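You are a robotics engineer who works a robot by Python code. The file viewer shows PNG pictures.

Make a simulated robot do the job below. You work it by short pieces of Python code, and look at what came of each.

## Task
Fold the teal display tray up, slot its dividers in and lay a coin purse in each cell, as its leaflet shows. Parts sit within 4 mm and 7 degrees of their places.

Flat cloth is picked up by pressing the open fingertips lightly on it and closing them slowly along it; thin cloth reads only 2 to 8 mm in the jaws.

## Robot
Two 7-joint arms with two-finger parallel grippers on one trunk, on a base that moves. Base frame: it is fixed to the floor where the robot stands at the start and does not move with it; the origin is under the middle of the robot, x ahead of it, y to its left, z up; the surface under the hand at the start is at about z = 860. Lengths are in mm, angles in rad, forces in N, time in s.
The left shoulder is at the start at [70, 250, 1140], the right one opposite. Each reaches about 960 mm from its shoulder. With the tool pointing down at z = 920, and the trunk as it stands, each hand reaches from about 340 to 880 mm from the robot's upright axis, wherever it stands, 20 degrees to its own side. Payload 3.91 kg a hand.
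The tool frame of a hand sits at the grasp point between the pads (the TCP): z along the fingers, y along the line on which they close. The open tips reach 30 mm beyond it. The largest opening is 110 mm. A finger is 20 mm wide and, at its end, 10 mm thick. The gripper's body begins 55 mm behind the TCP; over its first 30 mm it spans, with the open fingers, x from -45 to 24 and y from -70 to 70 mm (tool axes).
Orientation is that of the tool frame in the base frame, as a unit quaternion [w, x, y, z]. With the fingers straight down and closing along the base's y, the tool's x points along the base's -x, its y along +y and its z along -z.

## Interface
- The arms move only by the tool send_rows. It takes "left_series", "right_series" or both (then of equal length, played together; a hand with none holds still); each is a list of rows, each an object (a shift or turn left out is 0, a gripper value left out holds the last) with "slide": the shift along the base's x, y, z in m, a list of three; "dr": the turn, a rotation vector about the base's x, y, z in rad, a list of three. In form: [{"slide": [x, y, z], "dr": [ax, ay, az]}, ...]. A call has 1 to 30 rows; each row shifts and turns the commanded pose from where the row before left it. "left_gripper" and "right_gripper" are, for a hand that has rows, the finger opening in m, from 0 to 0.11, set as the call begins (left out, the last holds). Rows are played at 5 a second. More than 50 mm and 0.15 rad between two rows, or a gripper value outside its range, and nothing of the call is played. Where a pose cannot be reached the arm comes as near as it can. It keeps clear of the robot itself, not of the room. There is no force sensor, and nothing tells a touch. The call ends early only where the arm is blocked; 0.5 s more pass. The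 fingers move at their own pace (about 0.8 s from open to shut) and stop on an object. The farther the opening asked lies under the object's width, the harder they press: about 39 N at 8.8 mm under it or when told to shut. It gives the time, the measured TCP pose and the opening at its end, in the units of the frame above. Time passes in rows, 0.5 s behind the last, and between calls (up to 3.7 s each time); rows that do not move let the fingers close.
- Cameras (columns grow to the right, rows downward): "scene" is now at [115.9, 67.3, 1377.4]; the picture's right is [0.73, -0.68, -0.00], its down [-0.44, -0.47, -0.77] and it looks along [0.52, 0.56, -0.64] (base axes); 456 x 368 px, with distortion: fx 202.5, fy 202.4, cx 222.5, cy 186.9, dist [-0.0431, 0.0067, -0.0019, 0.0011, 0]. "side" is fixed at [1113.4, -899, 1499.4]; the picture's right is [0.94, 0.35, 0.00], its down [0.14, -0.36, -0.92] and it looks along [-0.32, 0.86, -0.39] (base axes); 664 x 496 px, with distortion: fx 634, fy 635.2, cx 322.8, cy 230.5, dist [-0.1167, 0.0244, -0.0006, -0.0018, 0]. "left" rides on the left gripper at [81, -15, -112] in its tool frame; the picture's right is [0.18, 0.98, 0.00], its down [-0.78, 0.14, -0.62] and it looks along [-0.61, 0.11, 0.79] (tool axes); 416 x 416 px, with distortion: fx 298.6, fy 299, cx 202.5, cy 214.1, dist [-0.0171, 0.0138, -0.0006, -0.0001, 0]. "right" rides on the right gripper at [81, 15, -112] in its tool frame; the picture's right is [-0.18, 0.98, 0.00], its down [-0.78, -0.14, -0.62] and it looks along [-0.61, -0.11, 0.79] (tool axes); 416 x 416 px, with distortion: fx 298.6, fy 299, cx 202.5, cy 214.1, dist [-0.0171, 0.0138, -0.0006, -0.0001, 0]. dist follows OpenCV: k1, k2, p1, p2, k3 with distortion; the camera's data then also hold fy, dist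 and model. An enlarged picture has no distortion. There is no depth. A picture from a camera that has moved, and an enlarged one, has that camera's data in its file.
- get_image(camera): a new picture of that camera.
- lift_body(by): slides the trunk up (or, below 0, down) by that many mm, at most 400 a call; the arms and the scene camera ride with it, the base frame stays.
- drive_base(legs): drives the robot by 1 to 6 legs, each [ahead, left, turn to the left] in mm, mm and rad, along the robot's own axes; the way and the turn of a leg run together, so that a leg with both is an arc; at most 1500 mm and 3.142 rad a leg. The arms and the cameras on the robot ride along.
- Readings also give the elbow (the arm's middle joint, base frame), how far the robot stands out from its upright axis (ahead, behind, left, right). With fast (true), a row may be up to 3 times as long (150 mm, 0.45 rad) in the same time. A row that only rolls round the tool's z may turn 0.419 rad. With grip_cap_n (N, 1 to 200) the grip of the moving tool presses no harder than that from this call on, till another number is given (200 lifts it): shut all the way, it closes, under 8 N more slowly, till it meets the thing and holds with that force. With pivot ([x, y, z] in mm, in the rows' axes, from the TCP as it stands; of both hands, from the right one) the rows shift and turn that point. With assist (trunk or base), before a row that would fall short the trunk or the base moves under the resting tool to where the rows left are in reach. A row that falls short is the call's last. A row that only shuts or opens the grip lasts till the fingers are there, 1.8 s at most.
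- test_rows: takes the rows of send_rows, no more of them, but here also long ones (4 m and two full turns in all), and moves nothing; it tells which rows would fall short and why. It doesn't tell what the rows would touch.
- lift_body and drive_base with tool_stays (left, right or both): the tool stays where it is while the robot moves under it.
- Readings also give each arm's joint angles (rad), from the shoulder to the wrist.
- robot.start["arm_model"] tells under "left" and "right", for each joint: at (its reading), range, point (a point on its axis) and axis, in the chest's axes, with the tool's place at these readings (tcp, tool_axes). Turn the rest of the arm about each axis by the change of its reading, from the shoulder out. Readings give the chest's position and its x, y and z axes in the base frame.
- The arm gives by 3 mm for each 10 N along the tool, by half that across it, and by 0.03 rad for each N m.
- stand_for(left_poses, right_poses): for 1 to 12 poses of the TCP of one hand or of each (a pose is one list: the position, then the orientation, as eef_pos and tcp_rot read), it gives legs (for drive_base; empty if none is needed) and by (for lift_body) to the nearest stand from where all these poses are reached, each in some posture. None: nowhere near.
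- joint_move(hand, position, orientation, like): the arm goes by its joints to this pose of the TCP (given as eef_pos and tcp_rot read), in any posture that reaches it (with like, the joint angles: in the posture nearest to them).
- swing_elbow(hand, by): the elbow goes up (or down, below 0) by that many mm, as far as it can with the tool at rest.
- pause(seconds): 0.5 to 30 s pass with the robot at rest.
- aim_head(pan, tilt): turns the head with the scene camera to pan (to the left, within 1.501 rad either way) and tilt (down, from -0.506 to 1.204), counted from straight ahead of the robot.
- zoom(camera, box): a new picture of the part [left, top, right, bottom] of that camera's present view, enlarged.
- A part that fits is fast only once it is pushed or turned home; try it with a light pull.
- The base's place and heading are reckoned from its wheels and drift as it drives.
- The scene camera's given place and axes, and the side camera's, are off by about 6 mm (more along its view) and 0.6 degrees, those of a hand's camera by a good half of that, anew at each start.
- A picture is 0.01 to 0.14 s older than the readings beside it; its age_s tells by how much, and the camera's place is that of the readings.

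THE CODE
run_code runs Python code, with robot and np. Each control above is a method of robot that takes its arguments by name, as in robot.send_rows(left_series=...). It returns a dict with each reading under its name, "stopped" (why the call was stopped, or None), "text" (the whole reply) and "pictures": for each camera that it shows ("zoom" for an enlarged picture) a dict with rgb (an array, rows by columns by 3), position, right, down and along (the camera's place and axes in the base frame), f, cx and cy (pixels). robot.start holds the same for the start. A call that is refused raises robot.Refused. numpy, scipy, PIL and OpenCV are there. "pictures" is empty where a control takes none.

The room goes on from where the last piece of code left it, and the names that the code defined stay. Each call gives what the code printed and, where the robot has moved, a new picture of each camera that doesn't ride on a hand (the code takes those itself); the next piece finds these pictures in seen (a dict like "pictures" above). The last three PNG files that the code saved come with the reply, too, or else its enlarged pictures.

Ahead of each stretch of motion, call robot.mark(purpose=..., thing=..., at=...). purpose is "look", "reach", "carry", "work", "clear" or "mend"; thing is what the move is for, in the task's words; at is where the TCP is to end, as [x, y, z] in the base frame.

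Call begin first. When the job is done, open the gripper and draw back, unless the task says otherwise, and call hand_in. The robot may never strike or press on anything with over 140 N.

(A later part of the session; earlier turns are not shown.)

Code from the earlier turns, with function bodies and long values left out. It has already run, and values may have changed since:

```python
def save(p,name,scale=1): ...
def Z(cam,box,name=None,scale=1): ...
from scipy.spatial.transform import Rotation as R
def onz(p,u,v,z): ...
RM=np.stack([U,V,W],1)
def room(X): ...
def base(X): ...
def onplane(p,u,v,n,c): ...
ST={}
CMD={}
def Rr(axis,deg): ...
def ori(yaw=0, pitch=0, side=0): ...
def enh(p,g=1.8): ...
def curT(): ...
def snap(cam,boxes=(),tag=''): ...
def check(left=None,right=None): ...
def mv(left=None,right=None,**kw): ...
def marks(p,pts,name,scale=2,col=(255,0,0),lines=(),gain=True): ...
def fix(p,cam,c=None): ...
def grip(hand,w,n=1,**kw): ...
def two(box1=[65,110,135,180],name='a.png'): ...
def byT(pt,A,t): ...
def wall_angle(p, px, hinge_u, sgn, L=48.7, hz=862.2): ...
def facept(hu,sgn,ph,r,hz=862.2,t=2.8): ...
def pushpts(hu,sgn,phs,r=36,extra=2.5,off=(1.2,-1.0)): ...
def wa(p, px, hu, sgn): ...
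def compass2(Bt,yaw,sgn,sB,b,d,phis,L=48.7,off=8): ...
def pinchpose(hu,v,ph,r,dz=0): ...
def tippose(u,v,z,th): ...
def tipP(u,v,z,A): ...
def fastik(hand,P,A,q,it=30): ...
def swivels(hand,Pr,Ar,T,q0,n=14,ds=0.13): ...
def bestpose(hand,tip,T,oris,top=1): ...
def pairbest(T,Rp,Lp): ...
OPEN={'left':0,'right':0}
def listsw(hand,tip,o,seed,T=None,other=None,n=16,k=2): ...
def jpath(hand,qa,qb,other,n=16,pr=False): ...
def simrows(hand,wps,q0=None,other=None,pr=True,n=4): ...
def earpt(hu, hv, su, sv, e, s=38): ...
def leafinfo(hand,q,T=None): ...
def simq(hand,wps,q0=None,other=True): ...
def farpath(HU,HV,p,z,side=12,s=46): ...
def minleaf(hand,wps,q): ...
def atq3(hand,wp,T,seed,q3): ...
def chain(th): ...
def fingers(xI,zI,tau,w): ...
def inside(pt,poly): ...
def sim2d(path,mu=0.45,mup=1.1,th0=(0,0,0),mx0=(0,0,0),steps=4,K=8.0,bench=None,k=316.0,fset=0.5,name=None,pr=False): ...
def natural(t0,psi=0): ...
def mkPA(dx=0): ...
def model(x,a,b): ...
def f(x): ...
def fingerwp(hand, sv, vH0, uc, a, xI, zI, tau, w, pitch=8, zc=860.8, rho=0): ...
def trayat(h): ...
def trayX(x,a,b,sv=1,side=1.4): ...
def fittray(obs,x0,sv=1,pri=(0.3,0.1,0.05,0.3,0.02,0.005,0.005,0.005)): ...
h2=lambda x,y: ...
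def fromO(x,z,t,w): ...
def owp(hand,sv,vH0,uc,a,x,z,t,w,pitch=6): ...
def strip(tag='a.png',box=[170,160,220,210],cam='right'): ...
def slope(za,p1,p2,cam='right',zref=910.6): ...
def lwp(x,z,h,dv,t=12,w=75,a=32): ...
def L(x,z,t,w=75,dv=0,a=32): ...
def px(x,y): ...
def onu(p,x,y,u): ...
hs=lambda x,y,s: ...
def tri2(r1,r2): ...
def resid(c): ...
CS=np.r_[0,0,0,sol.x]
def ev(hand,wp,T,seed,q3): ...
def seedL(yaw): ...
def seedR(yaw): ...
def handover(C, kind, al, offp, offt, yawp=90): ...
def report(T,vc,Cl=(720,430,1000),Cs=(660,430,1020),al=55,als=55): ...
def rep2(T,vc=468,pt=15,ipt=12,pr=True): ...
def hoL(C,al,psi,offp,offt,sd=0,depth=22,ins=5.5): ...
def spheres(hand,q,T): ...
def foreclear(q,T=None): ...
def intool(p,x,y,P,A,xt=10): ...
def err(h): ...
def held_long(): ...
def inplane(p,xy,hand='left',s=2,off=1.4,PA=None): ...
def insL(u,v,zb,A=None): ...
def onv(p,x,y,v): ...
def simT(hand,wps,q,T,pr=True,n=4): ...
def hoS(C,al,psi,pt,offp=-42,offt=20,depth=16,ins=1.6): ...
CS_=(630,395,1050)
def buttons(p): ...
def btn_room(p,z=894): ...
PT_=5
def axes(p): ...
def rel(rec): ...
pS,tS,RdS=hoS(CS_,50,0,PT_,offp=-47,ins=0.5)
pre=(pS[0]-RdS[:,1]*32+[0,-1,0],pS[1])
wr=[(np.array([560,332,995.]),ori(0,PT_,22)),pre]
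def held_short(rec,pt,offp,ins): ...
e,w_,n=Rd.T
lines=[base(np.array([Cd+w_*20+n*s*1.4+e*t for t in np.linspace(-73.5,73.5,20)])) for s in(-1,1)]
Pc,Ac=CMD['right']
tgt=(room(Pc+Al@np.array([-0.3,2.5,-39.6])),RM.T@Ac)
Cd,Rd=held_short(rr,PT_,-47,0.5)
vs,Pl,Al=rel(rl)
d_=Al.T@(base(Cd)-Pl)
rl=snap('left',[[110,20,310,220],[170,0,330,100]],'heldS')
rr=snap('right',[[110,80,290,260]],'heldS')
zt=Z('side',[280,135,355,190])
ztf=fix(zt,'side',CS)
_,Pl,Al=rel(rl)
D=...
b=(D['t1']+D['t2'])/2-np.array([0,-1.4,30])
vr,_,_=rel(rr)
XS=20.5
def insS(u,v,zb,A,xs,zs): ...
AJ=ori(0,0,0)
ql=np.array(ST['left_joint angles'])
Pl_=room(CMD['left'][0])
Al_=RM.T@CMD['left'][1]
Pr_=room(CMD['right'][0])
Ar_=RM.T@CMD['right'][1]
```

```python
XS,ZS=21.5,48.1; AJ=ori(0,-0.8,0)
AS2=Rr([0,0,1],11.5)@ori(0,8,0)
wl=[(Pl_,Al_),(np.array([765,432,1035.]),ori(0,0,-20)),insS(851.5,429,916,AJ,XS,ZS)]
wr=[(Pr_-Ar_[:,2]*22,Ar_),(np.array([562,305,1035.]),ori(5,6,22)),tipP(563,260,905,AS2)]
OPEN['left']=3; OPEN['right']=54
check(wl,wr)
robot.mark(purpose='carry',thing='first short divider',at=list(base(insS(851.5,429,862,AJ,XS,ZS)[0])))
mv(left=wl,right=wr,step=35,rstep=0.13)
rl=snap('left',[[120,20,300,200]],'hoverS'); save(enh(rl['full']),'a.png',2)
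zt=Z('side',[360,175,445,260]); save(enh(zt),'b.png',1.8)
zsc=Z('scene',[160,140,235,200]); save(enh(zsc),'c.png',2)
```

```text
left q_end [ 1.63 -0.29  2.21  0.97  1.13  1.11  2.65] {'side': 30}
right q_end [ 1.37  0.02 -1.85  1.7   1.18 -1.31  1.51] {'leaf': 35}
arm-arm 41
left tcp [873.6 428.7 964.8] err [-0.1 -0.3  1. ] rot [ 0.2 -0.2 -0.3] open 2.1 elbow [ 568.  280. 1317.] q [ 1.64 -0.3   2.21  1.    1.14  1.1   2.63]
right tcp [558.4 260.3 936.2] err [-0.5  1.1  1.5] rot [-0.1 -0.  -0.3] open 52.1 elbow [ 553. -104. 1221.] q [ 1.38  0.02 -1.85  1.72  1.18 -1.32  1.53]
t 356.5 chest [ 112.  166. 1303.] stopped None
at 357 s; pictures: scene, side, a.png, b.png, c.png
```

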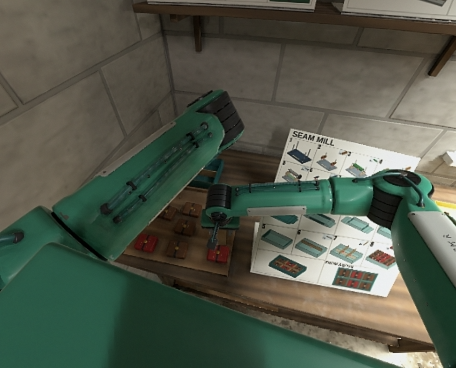

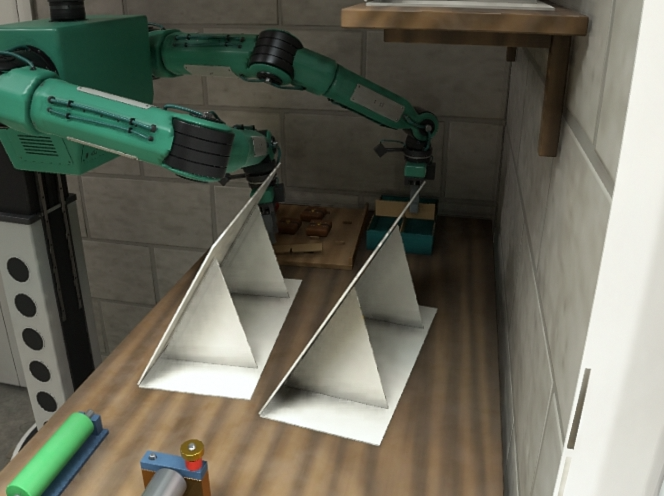

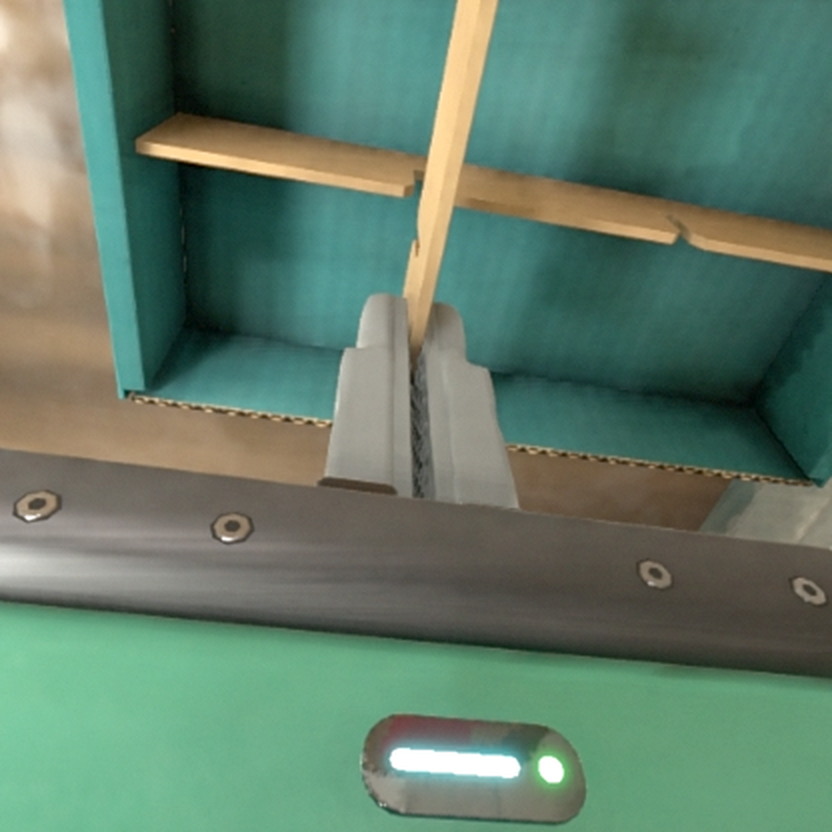

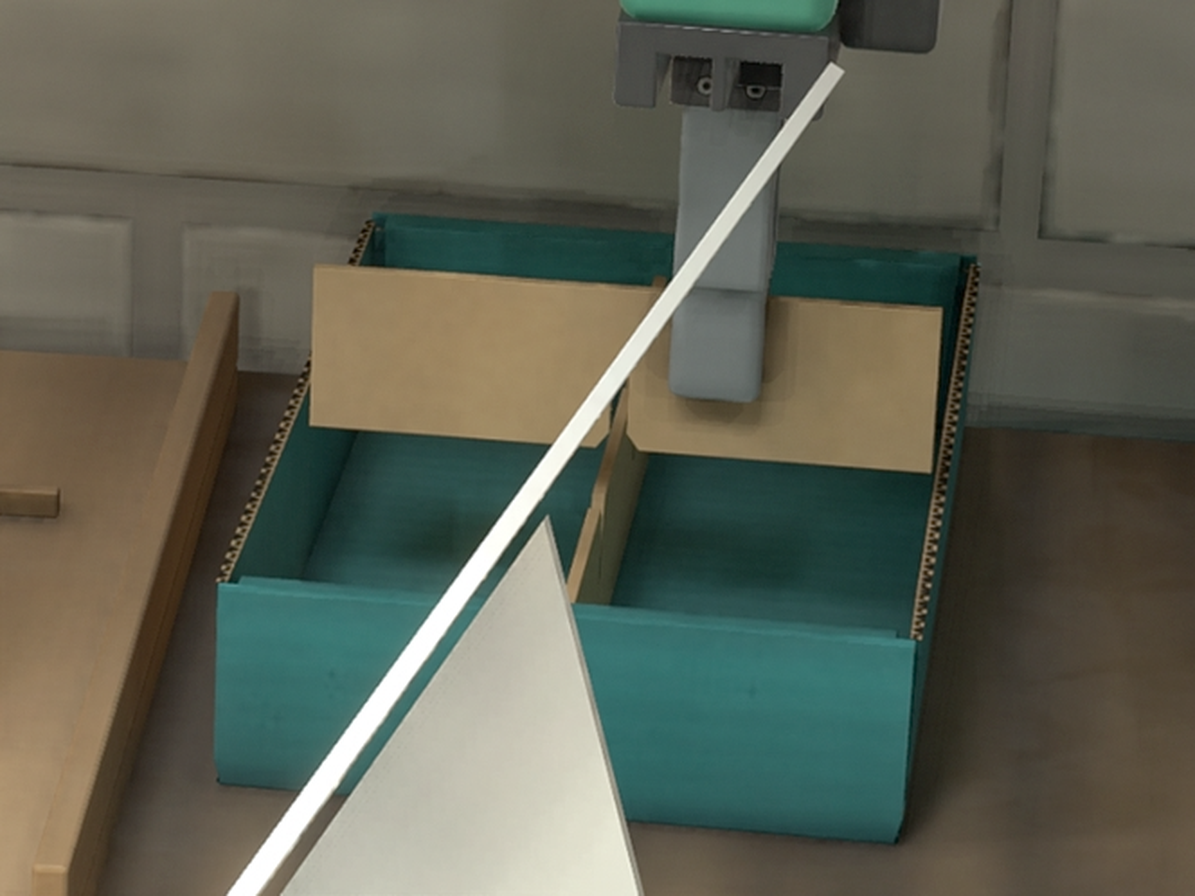

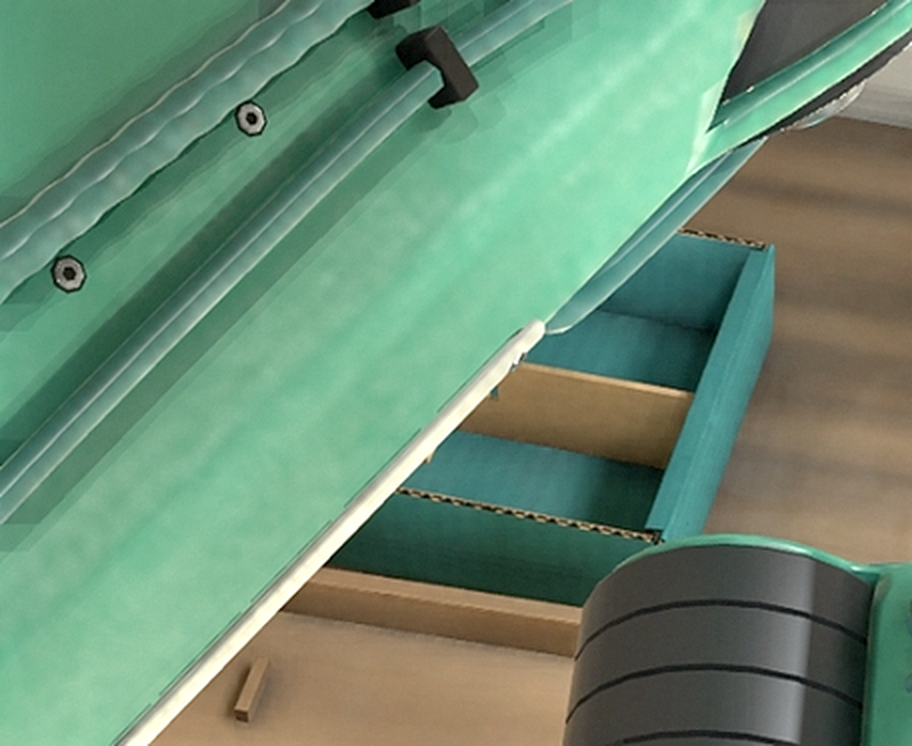

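```python
zl=Z('left',[175,65,245,135]); rl['zooms'].append(zl); save(enh(zl),'a.png',2)
vs,Pl,Al=rel(rl); print('held slot',room(Pl+Al@np.array([XS,0,ZS])).round(1),np.degrees(R.from_matrix((RM.T@Al)@AJ.T).as_rotvec()).round(2))
for k,x,z in (('long R end top far',(137,152),902.3),('long top far L',(832,269),902.3),('slot1 R chamfer far',(403,196),902.3),('slot2 R ch far',(671,243),902.3),('slot2 L ch far',(694,246),902.3),('R strip in',(145,389),909),('R strip in',(106,0),909),('far top in',(140,394),906.5),('far top in',(800,478),906.5)):
    print(k,room(onz(vs[0],*h2(*x),z)).round(1))
ztf=fix(zt,'side',CS)
for k,x,v_ in (('held mouth a',(595,446),427),('held mouth b',(641,450),427),('held bl',(309,425),427),('held br',(931,471),427),('long top at slot near',(594,508),423),('long top at slot far',(599,487),433),('long top',(575,597),365),('long top L',(660,278),586)): print('side',k,onv(ztf,*hs(*x,1.8),v_).round(1))
```

```text
held slot [851.9 429.7 916.9] [ 0.07 -0.25 -0.21]
long R end top far [849.9 350.3 902.3]
long top far L [848.1 557.7 902.3]
slot1 R chamfer far [849.2 423.4 902.3]
slot2 R ch far [848.9 504.8 902.3]
slot2 L ch far [848.6 512.  902.3]
R strip in [924.  348.1 909. ]
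R strip in [816. 349. 909.]
far top in [928.3 345.3 906.5]
far top in [926.5 593.5 906.5]
side held mouth a [846.2 427.  916.3]
side held mouth b [857.1 427.  916.2]
side held bl [778.  427.  916.1]
side held br [925.  427.  916.5]
side long top at slot near [847.1 423.  902.1]
side long top at slot far [847.2 433.  903.5]
side long top [848.7 365.  903.3]
side long top L [847.2 586.  901.6]
at 357 s; pictures: a.png
```

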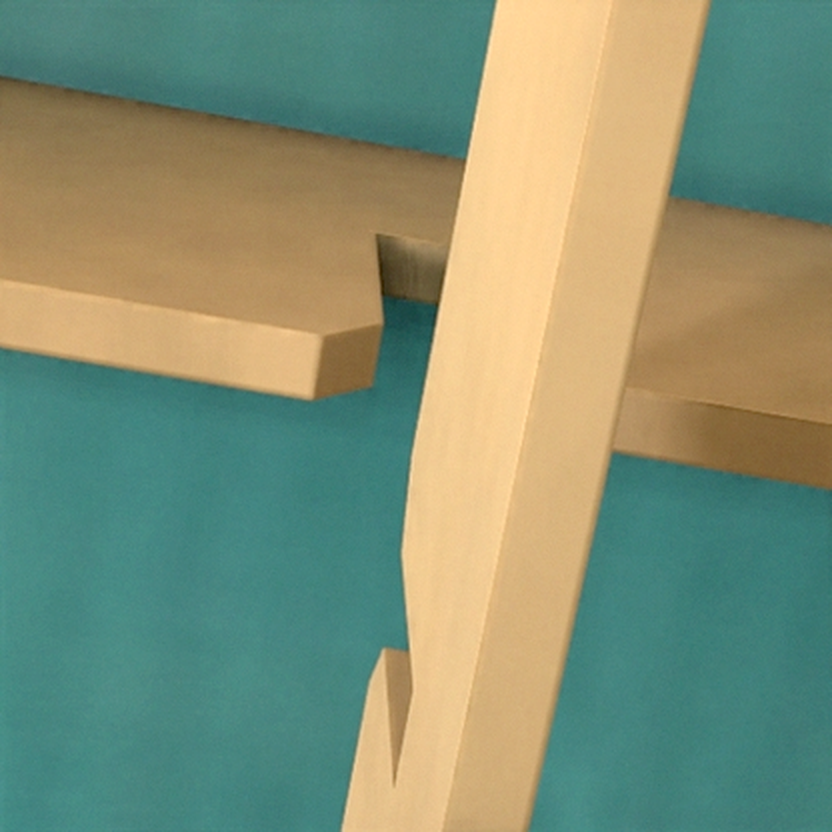

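```python
zf=vs[2]
for k,x,z in (('ch top far',(312,400),902.3),('ch top near',(320,336),902.3),('ch low near',(381,323),898.3),('slot bottom near',(376,234),882),('top L far',(613,452),902.3)): print(k,room(onz(zf,*h2(*x),z)).round(1))
zt_=room(Pl)[2]-8
for x in ((610,0),(440,832),(710,0),(529,832)): print('held top edge',room(onz(zf,*h2(*x),zt_)).round(1))
AJ=ori(0.6,-0.8,0)
mv(left=[insS(847.5,428,912,AJ,XS,ZS),insS(847.5,428,904,AJ,XS,ZS)],step=5)
rl=snap('left',[[175,65,245,135]],'hoverS'); save(enh(rl['zooms'][0]),'a.png',2)
zt=Z('side',[388,205,418,235]); save(enh(zt),'b.png',1.5)
```

```text
ch top far [849.6 423.5 902.3]
ch top near [846.7 423.3 902.3]
ch low near [846.7 426.4 898.3]
slot bottom near [846.7 426.4 882. ]
top L far [849.6 438.2 902.3]
held top edge [820.3 427.5 956.7]
held top edge [847.7 427.5 956.7]
held top edge [819.8 430.6 956.7]
held top edge [847.2 430.6 956.7]
left tcp [870.2 428.  951. ] err [ 0.5 -0.3 -0.8] rot [ 0.  -0.2 -0.4] open 2.1 elbow [ 570.  281. 1311.] q [ 1.62 -0.31  2.21  1.01  1.15  1.09  2.63]
t 357.9 chest [ 112.  166. 1303.] stopped None
at 358 s; pictures: scene, side, a.png, b.png
```

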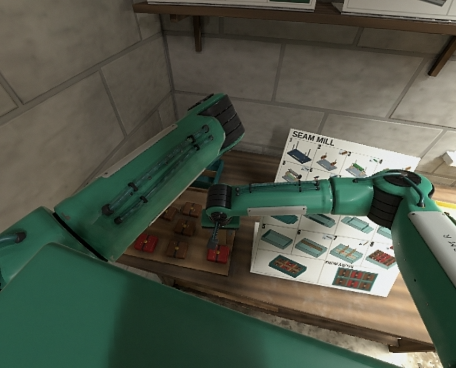

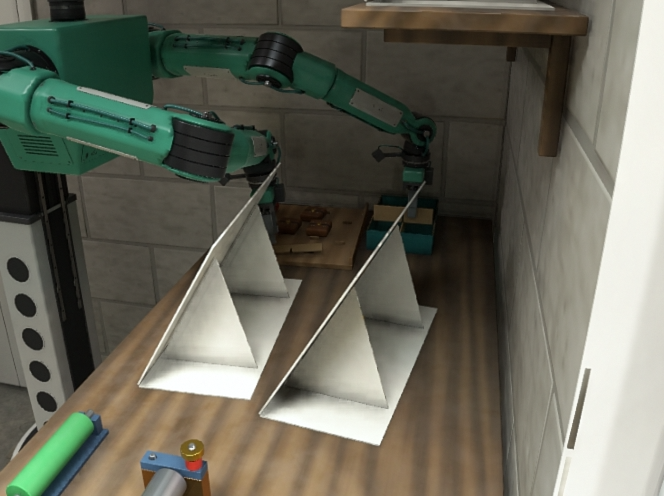

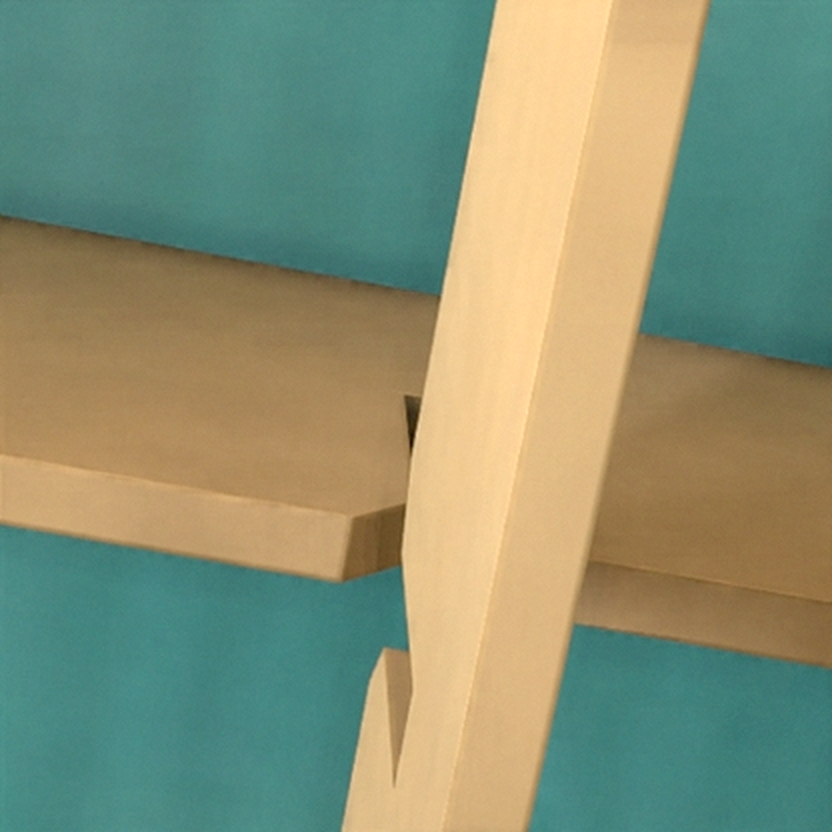

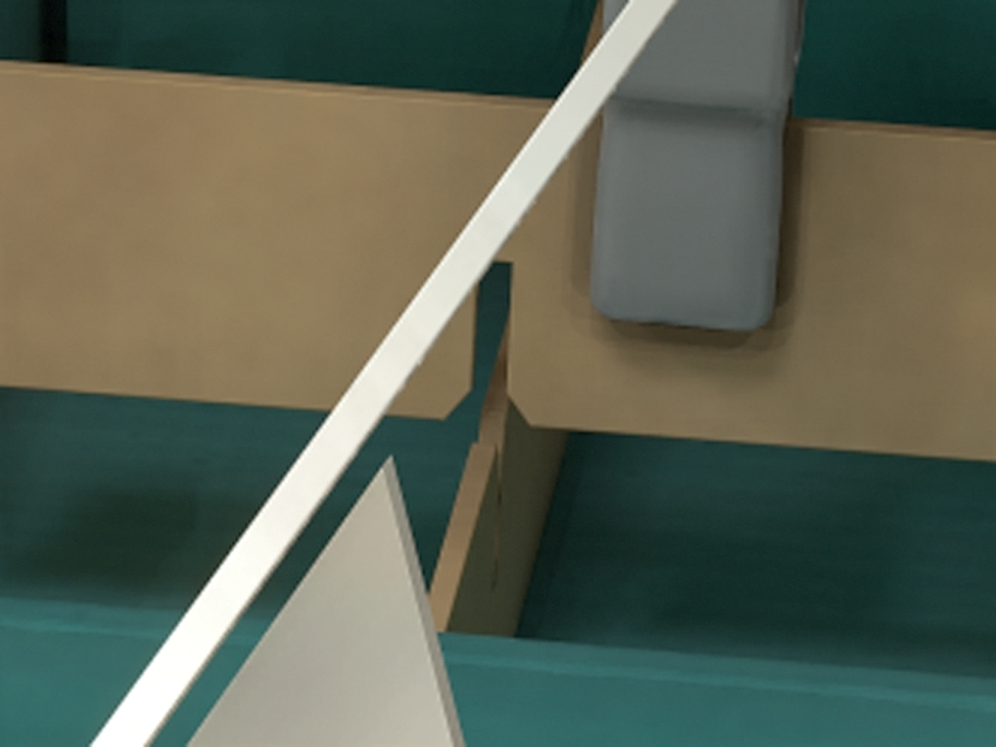

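```python
vs,Pl,Al=rel(rl); zf=vs[1]
o=[]
for k,x,z in (('ch top near',(349,514),902.3),('slot bottom near',(404,395),882)):
    X=onz(zf,*h2(*x),z); print(k,room(X).round(1),(Al.T@(X-Pl)).round(1)); o.append((Al.T@(X-Pl)))
for x in ((610,0),(440,832),(710,0),(529,832)):
    X=onplane(zf,*h2(*x),Al[:,2],Al[:,2]@Pl+8.3); print((Al.T@(X-Pl)).round(1))
dv=np.mean([o[0][1]+5.1,o[1][1]+2.0])+0.4; print('dv',dv)
dv=float(np.clip(dv,-1.5,1.5)); VS=428+dv
mv(left=[insS(847.4,VS,900,AJ,XS,ZS),insS(847.4,VS,877,AJ,XS,ZS)],step=4)
rl=snap('left',[[165,75,265,175]],'inS'); save(enh(rl['zooms'][0]),'a.png',2)
zt=Z('side',[360,185,445,260]); save(enh(zt),'b.png',1.6)
```

```text
ch top near [846.7 423.3 902.3] [22.9 -4.5 49.6]
slot bottom near [846.9 426.4 882. ] [22.5 -1.4 69.9]
[53.5 -2.3  8.3]
[26.1 -2.2  8.3]
[54.1  0.8  8.3]
[26.7  0.9  8.3]
dv 1.0126806229311134
left tcp [869.7 429.2 924.6] err [ 0.2 -0.  -0.2] rot [ 0.  -0.2 -0.4] open 2.1 elbow [ 573.  287. 1291.] q [ 1.58 -0.29  2.21  0.97  1.16  1.06  2.64]
t 360.0 chest [ 112.  166. 1303.] stopped None
at 360 s; pictures: scene, side, a.png, b.png
```

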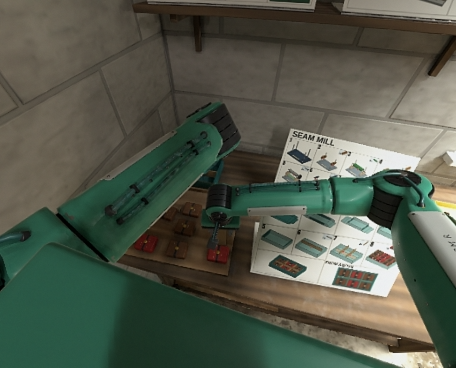

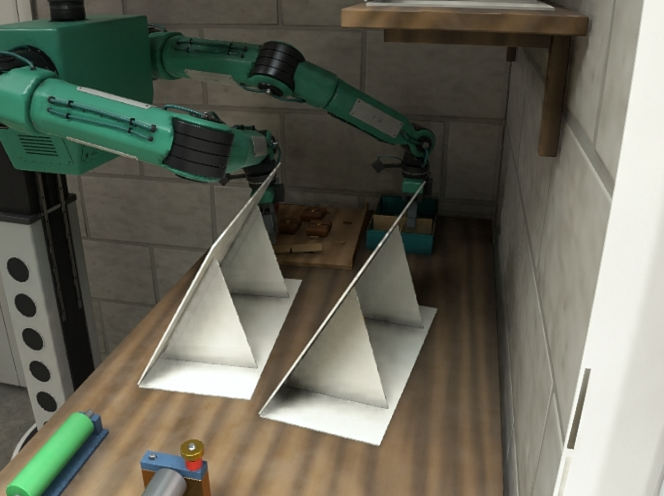

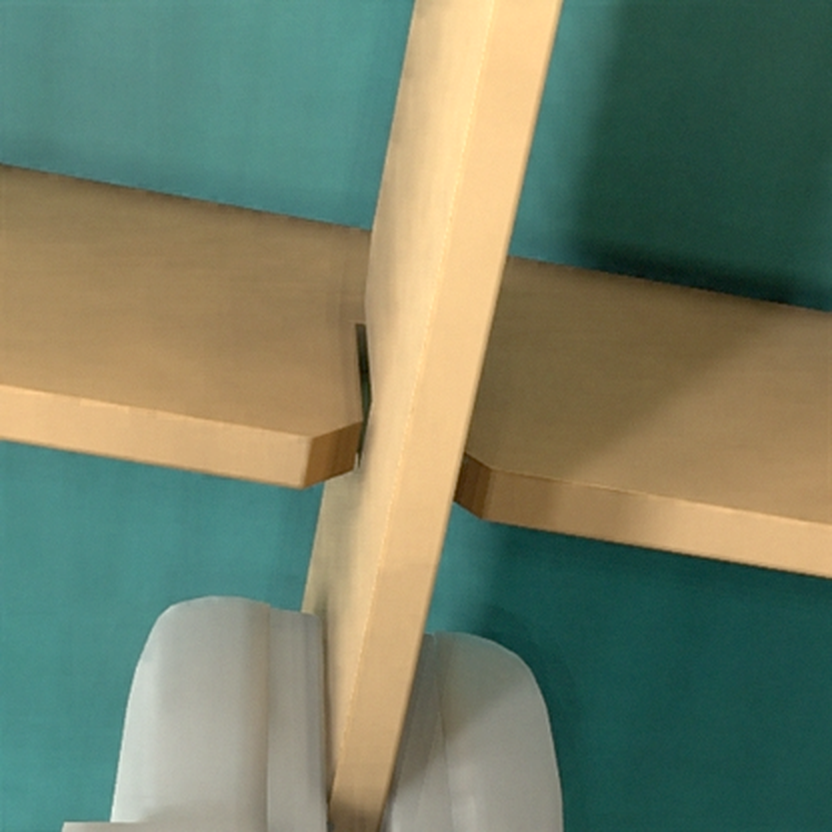

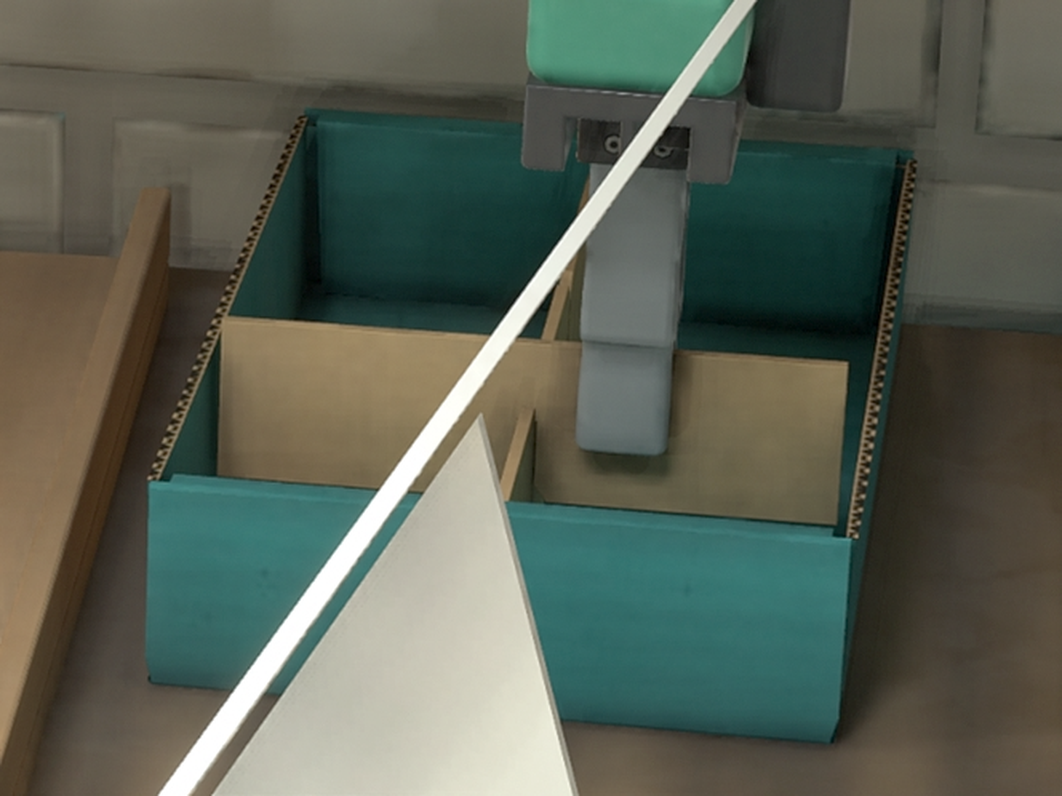

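```python
mv(left=[insS(847.4,VS,864,AJ,XS,ZS),(*insS(847.4,VS,855.5,AJ,XS,ZS),3)],step=5)
rl=snap('left',[[165,75,265,175]],'inS'); save(enh(rl['zooms'][0]),'a.png',2)
zt=Z('side',[360,185,445,260]); save(enh(zt),'b.png',1.6)
rr=snap('right',[[110,50,310,250]],'preS2'); save(enh(rr['zooms'][0]),'c.png',2)
```

```text
left tcp [869.7 427.9 910.3] err [ 0.1 -1.3  7. ] rot [ 0.2 -0.  -0.3] open 2.1 elbow [ 573.  293. 1282.] q [ 1.54 -0.28  2.2   0.93  1.17  1.06  2.66]
t 361.6 chest [ 111.  164. 1304.] stopped None
at 362 s; pictures: scene, side, a.png, b.png, c.png
```

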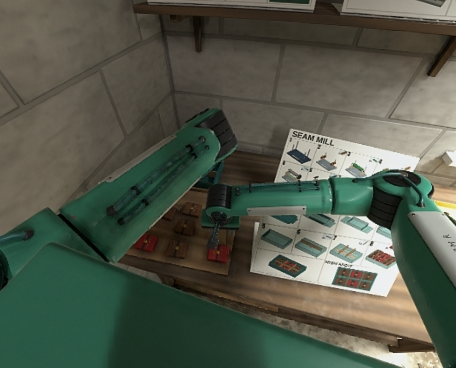

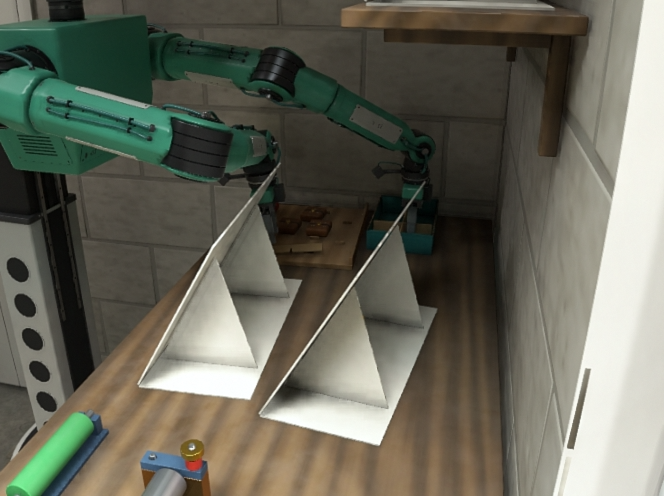

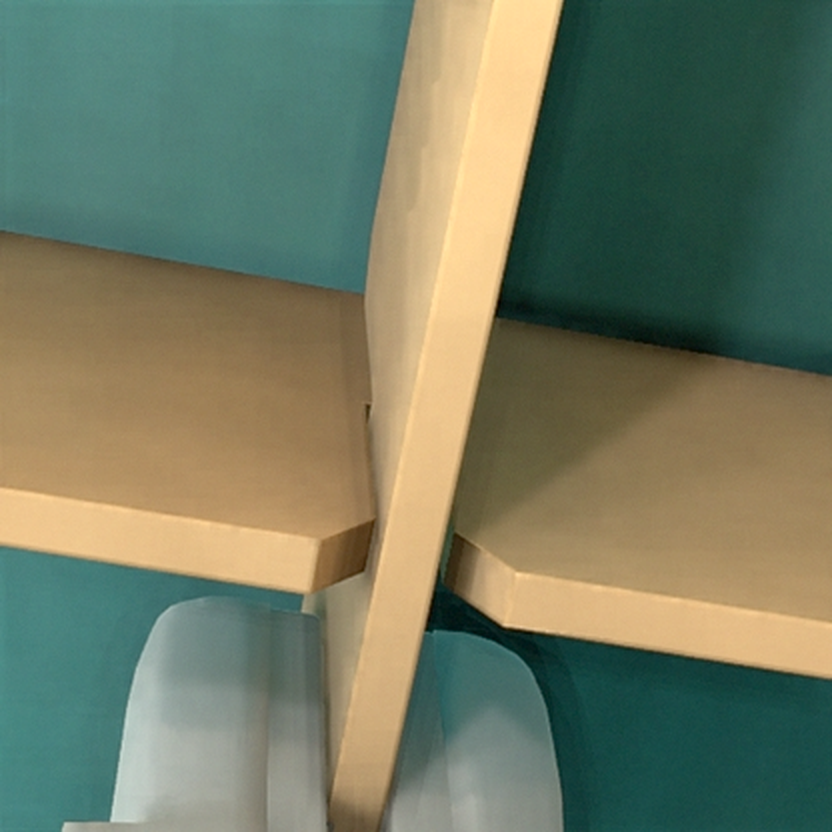

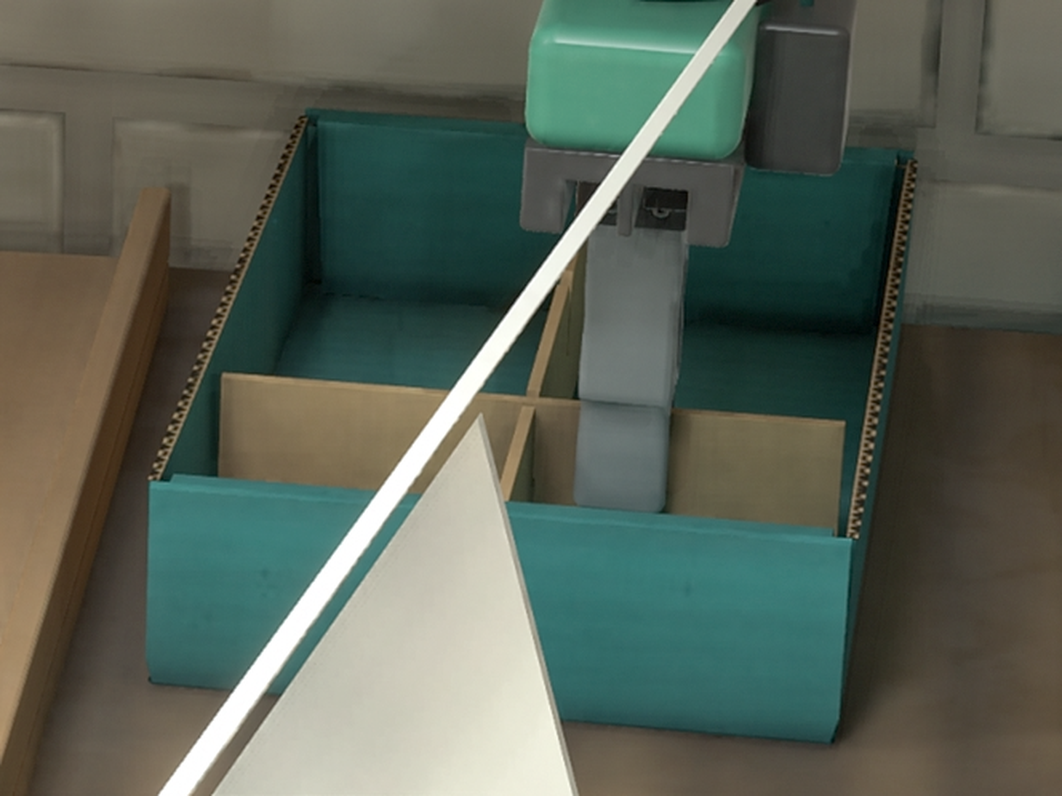

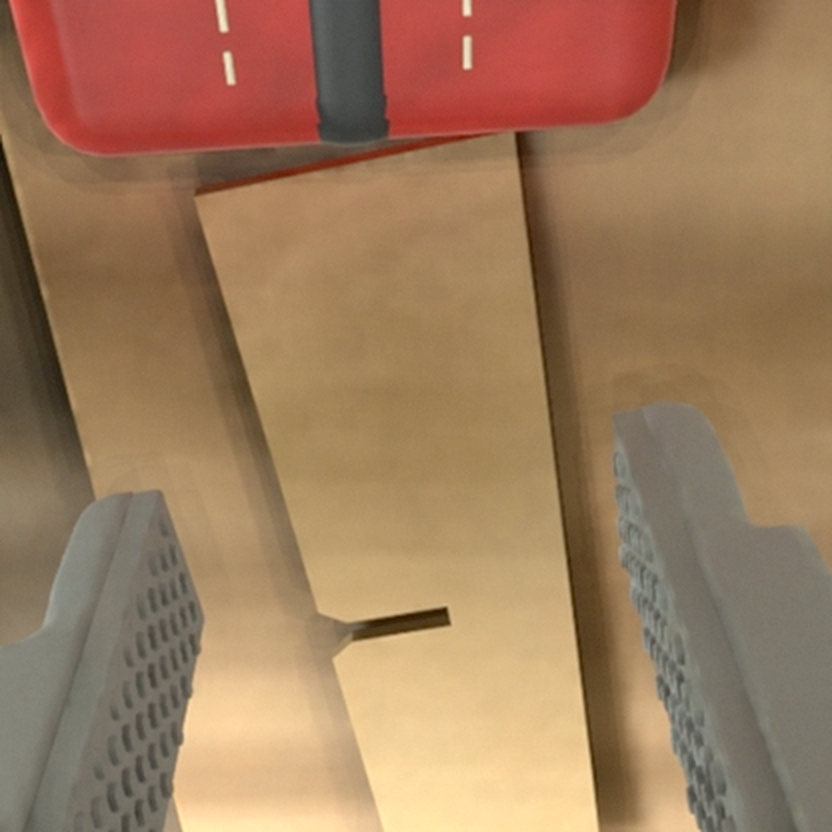

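```python
vs,Pm,Am=rel(rr); zf=vs[1]; print('tip',room(Pm+Am@[0,0,30]).round(1))
for k,x,z in (('nr',(194,197),874.3),('nl',(514,133),874.5),('r2',(318,614),879.3),('l2',(598,832),883),('r3',(383,832),882.5),('slot',(449,616),879.6)):
    X=onz(zf,*h2(*x),z); print(k,room(X).round(1),(Am.T@(X-Pm)).round(1))
zsc=Z('scene',[200,195,240,255]); save(enh(zsc),'a.png',2)
zt=Z('side',[265,230,335,265]); save(enh(zt),'b.png',1.6)
Pl_=room(CMD['left'][0]); tk=(np.array([648.3,417.7,1076.2]),tS[1])
wl=[(Pl_+[0,0,62],AJ,20),(np.array([770,430,1030.]),ori(0,0,-20)),tk]
simT('left',wl,np.array(ST['left_joint angles']),curT())
```

```text
tip [562.7 260.6 906.2]
nr [537.2 235.6 874.3] [ 34.  -19.5  57.4]
nl [529.  275.1 874.5] [34.4 20.9 57.1]
r2 [604.2 249.7 879.3] [-34.4 -18.7  62.1]
l2 [658.6 302.5 883. ] [-97.9  22.6  67.4]
r3 [658.6 261.  882.5] [-89.9 -18.2  66.8]
slot [604.5 271.  879.6] [-38.9   2.1  62.4]
   l [870. 429. 965.] [ 1.63 -0.3   2.2   0.99  1.15  1.12  2.64] el [ 572.  281. 1314.] L1 166(3) L2 260(21) {}
   l [ 770.  430. 1030.] [ 1.92 -0.29  2.39  1.5   1.34  1.21  2.18] el [ 554.  282. 1422.] L1 261(5) L2 306(11) {}
   l [ 648.  418. 1076.] [ 2.11 -0.2   2.5   1.9   1.4   1.38  1.84] el [ 533.  316. 1494.] L1 244(35) L2 349(35) {'side': 30}
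at 362 s; pictures: a.png, b.png
```

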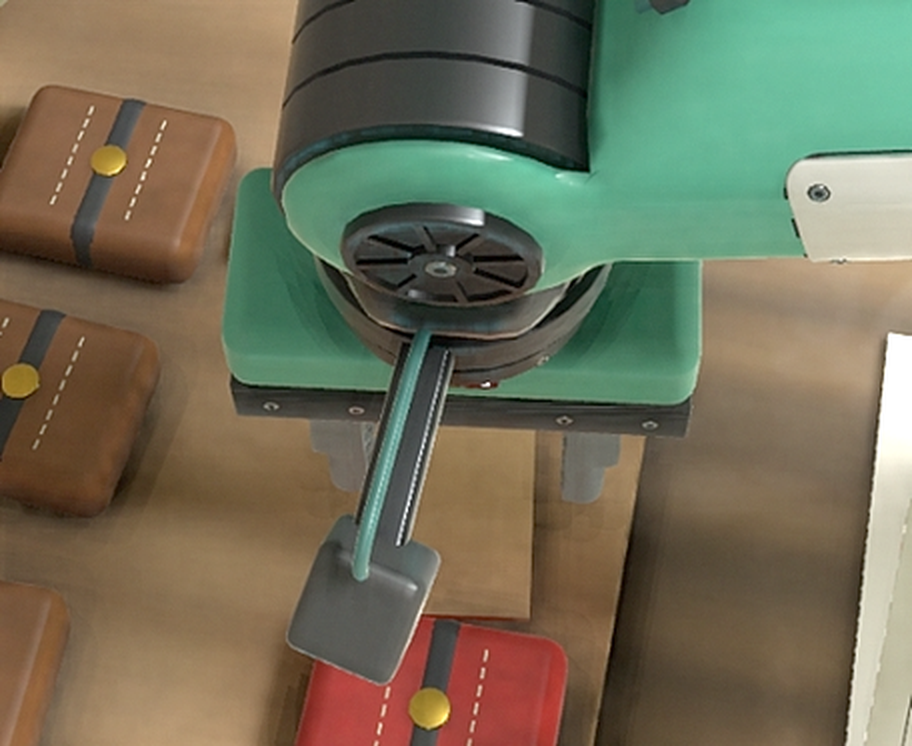

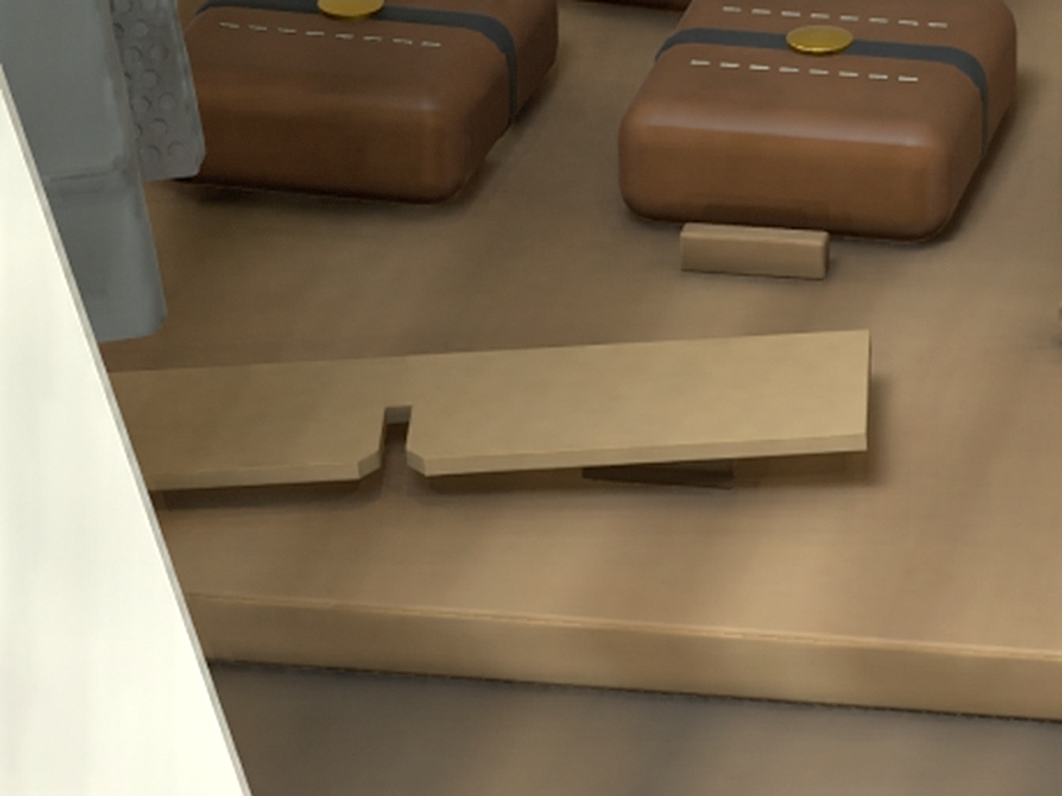

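```python
AS2=Rr([0,0,1],12.1)@ori(0,8,0)
wr=[tipP(562.5,261,890,AS2),tipP(562.5,261,877,AS2),tipP(562.5,261,871.2,AS2)]
OPEN['left']=26; OPEN['right']=52; check(wl,wr)
robot.mark(purpose='reach',thing='second short divider',at=list(base(wr[-1][0])))
mv(left=[(Pl_+[0,0,6],AJ)],quiet=True)
mv(left=wl,right=wr,lg=26,step=35,rstep=0.13)
if err('right')[2]<5: grip('right',34.5,1)
rr=snap('right',[[110,50,310,250]],'pickS2'); save(enh(rr['zooms'][0]),'a.png',2)
zt=Z('side',[360,185,445,260]); save(enh(zt),'b.png',1.6)
```

```text
left q_end [ 2.11 -0.2   2.5   1.9   1.4   1.39  1.84] {'side': 30}
right q_end [ 1.32  0.   -1.89  1.65  1.14 -1.27  1.5 ] {'leaf': 34}
arm-arm 57
left tcp [ 647.2  418.4 1077.2] err [-1.1  0.7  1. ] rot [-0.1 -0.4  0. ] open 25.9 elbow [ 528.  320. 1500.] q [ 2.13 -0.2   2.51  1.92  1.4   1.37  1.82]
right tcp [558.  259.5 903.6] err [-0.4 -0.6  2.7] rot [0.1 0.1 0. ] open 52.0 elbow [ 545. -100. 1202.] q [ 1.32  0.01 -1.89  1.68  1.13 -1.28  1.51]
t 365.0 chest [ 113.  165. 1304.] stopped None
right tcp [558.  259.2 903.6] err [-0.4 -0.9  2.7] rot [0.1 0.1 0.1] open 39.1 elbow [ 545. -100. 1202.] q [ 1.32  0.01 -1.89  1.67  1.13 -1.28  1.51]
t 365.7 chest [ 112.  165. 1304.] stopped None
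at 366 s; pictures: scene, side, a.png, b.png
```

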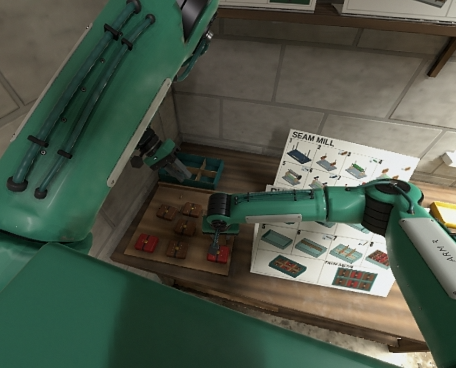

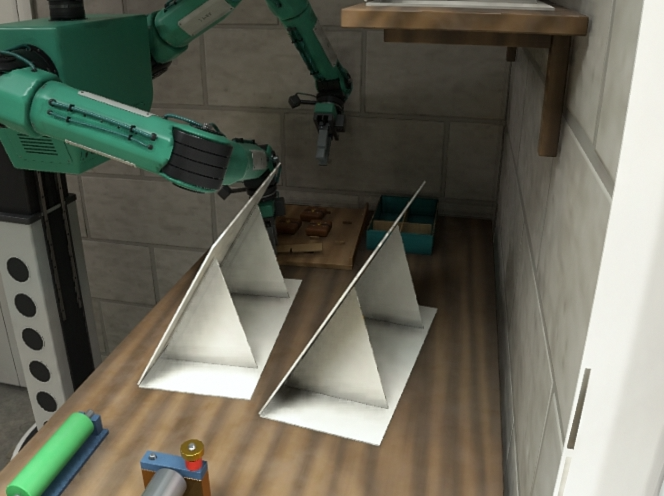

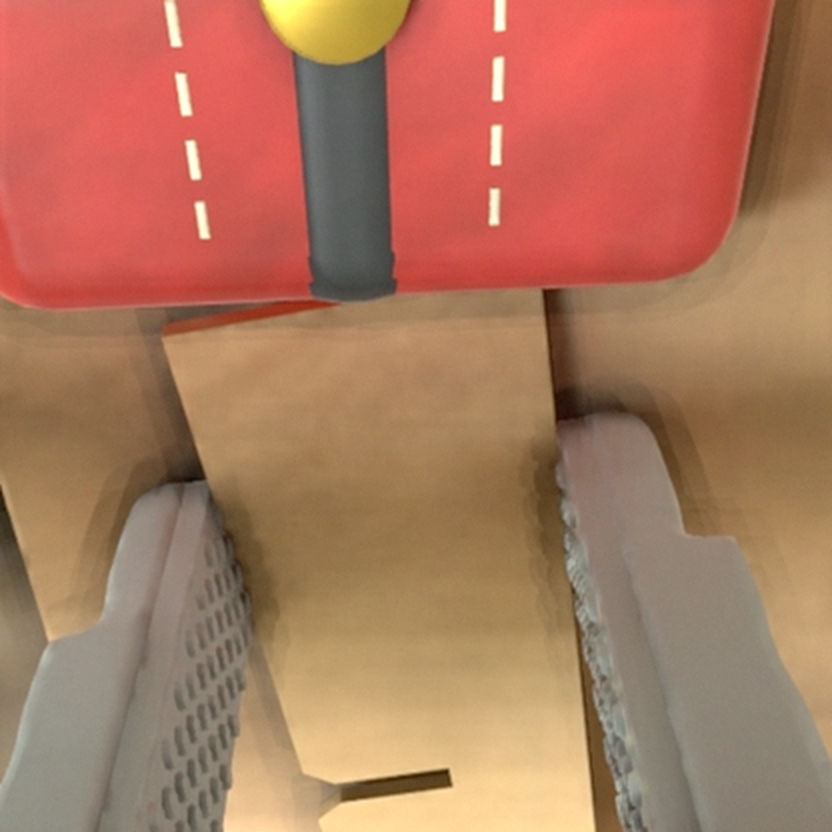

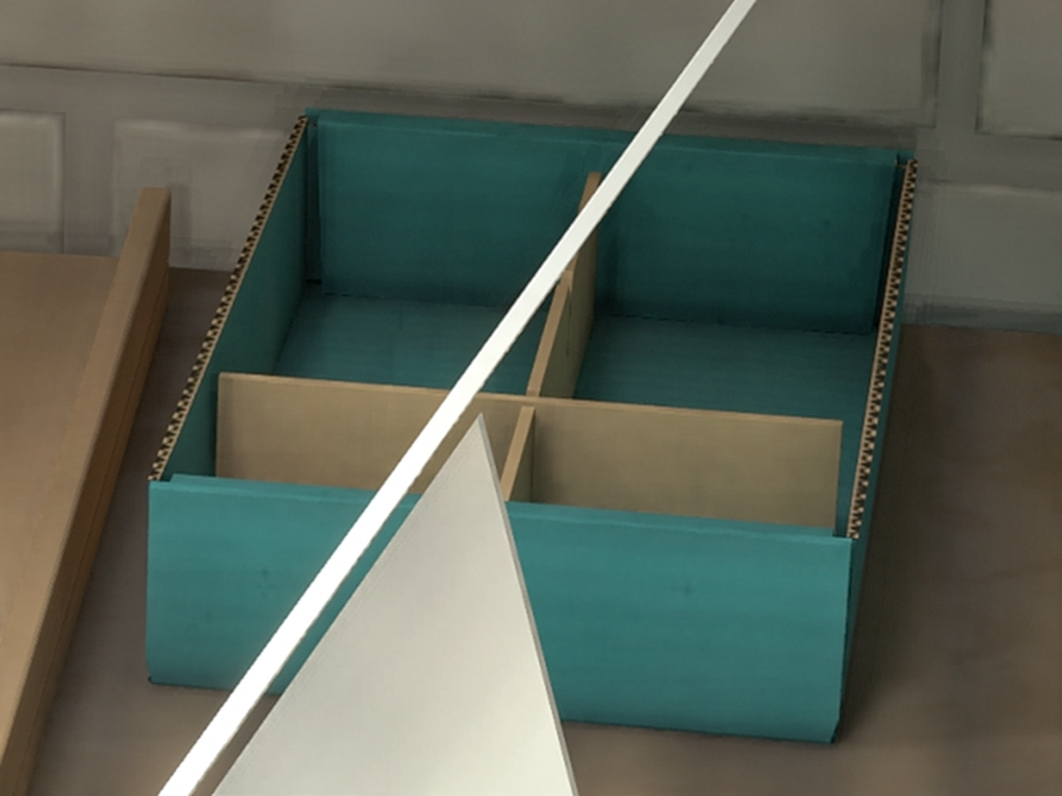

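```python
pS,tS,RdS=hoS(CS_,50,0,4.3,offp=-45.5,ins=1.5)
pre=(pS[0]-RdS[:,1]*32+[0,0,0],pS[1])
wr=[(*tipP(569,262,905,AS2),12),(np.array([562,315,1000.]),ori(5,6,20)),pre]
OPEN['right']=40; check(None,wr)
robot.mark(purpose='carry',thing='second short divider',at=list(base(pS[0])))
mv(right=wr,step=30,rstep=0.12)
rl=snap('left',[[110,20,310,220]],'hoS'); rr=snap('right',[[110,50,310,250]],'hoS')
Cd,Rd=held_short(rr,4.3,-45.5,1.5); e,w_,n=Rd.T
vs,Pl,Al=rel(rl)
lines=[base(np.array([Cd+w_*20+n*s*1.4+e*t for t in np.linspace(-73.5,73.5,20)])) for s in(-1,1)]
marks(vs[1],[],'a.png',2,lines=lines); save(enh(rr['zooms'][0]),'b.png',2)
d_=Al.T@(base(Cd)-Pl); print('divider in left tool',d_.round(1), np.degrees(R.from_matrix((RM@Rd@ori(0,0,-90)).T@Al).as_rotvec()).round(2))
```

```text
right q_end [ 1.17  0.17 -1.51  1.76  1.15 -0.76  1.55] {'leaf': 30}
arm-arm 44
right tcp [ 583.   351.8 1044.8] err [ 0.7 -0.9  1. ] rot [-0.1  0.  -0.1] open 39.1 elbow [ 523. -160. 1154.] q [ 1.17  0.17 -1.51  1.77  1.14 -0.76  1.57]
t 368.5 chest [ 112.  165. 1304.] stopped None
divider in left tool [16.8 -1.8 67.1] [-0.05 -0.26 -0.01]
at 369 s; pictures: scene, side, a.png, b.png
```

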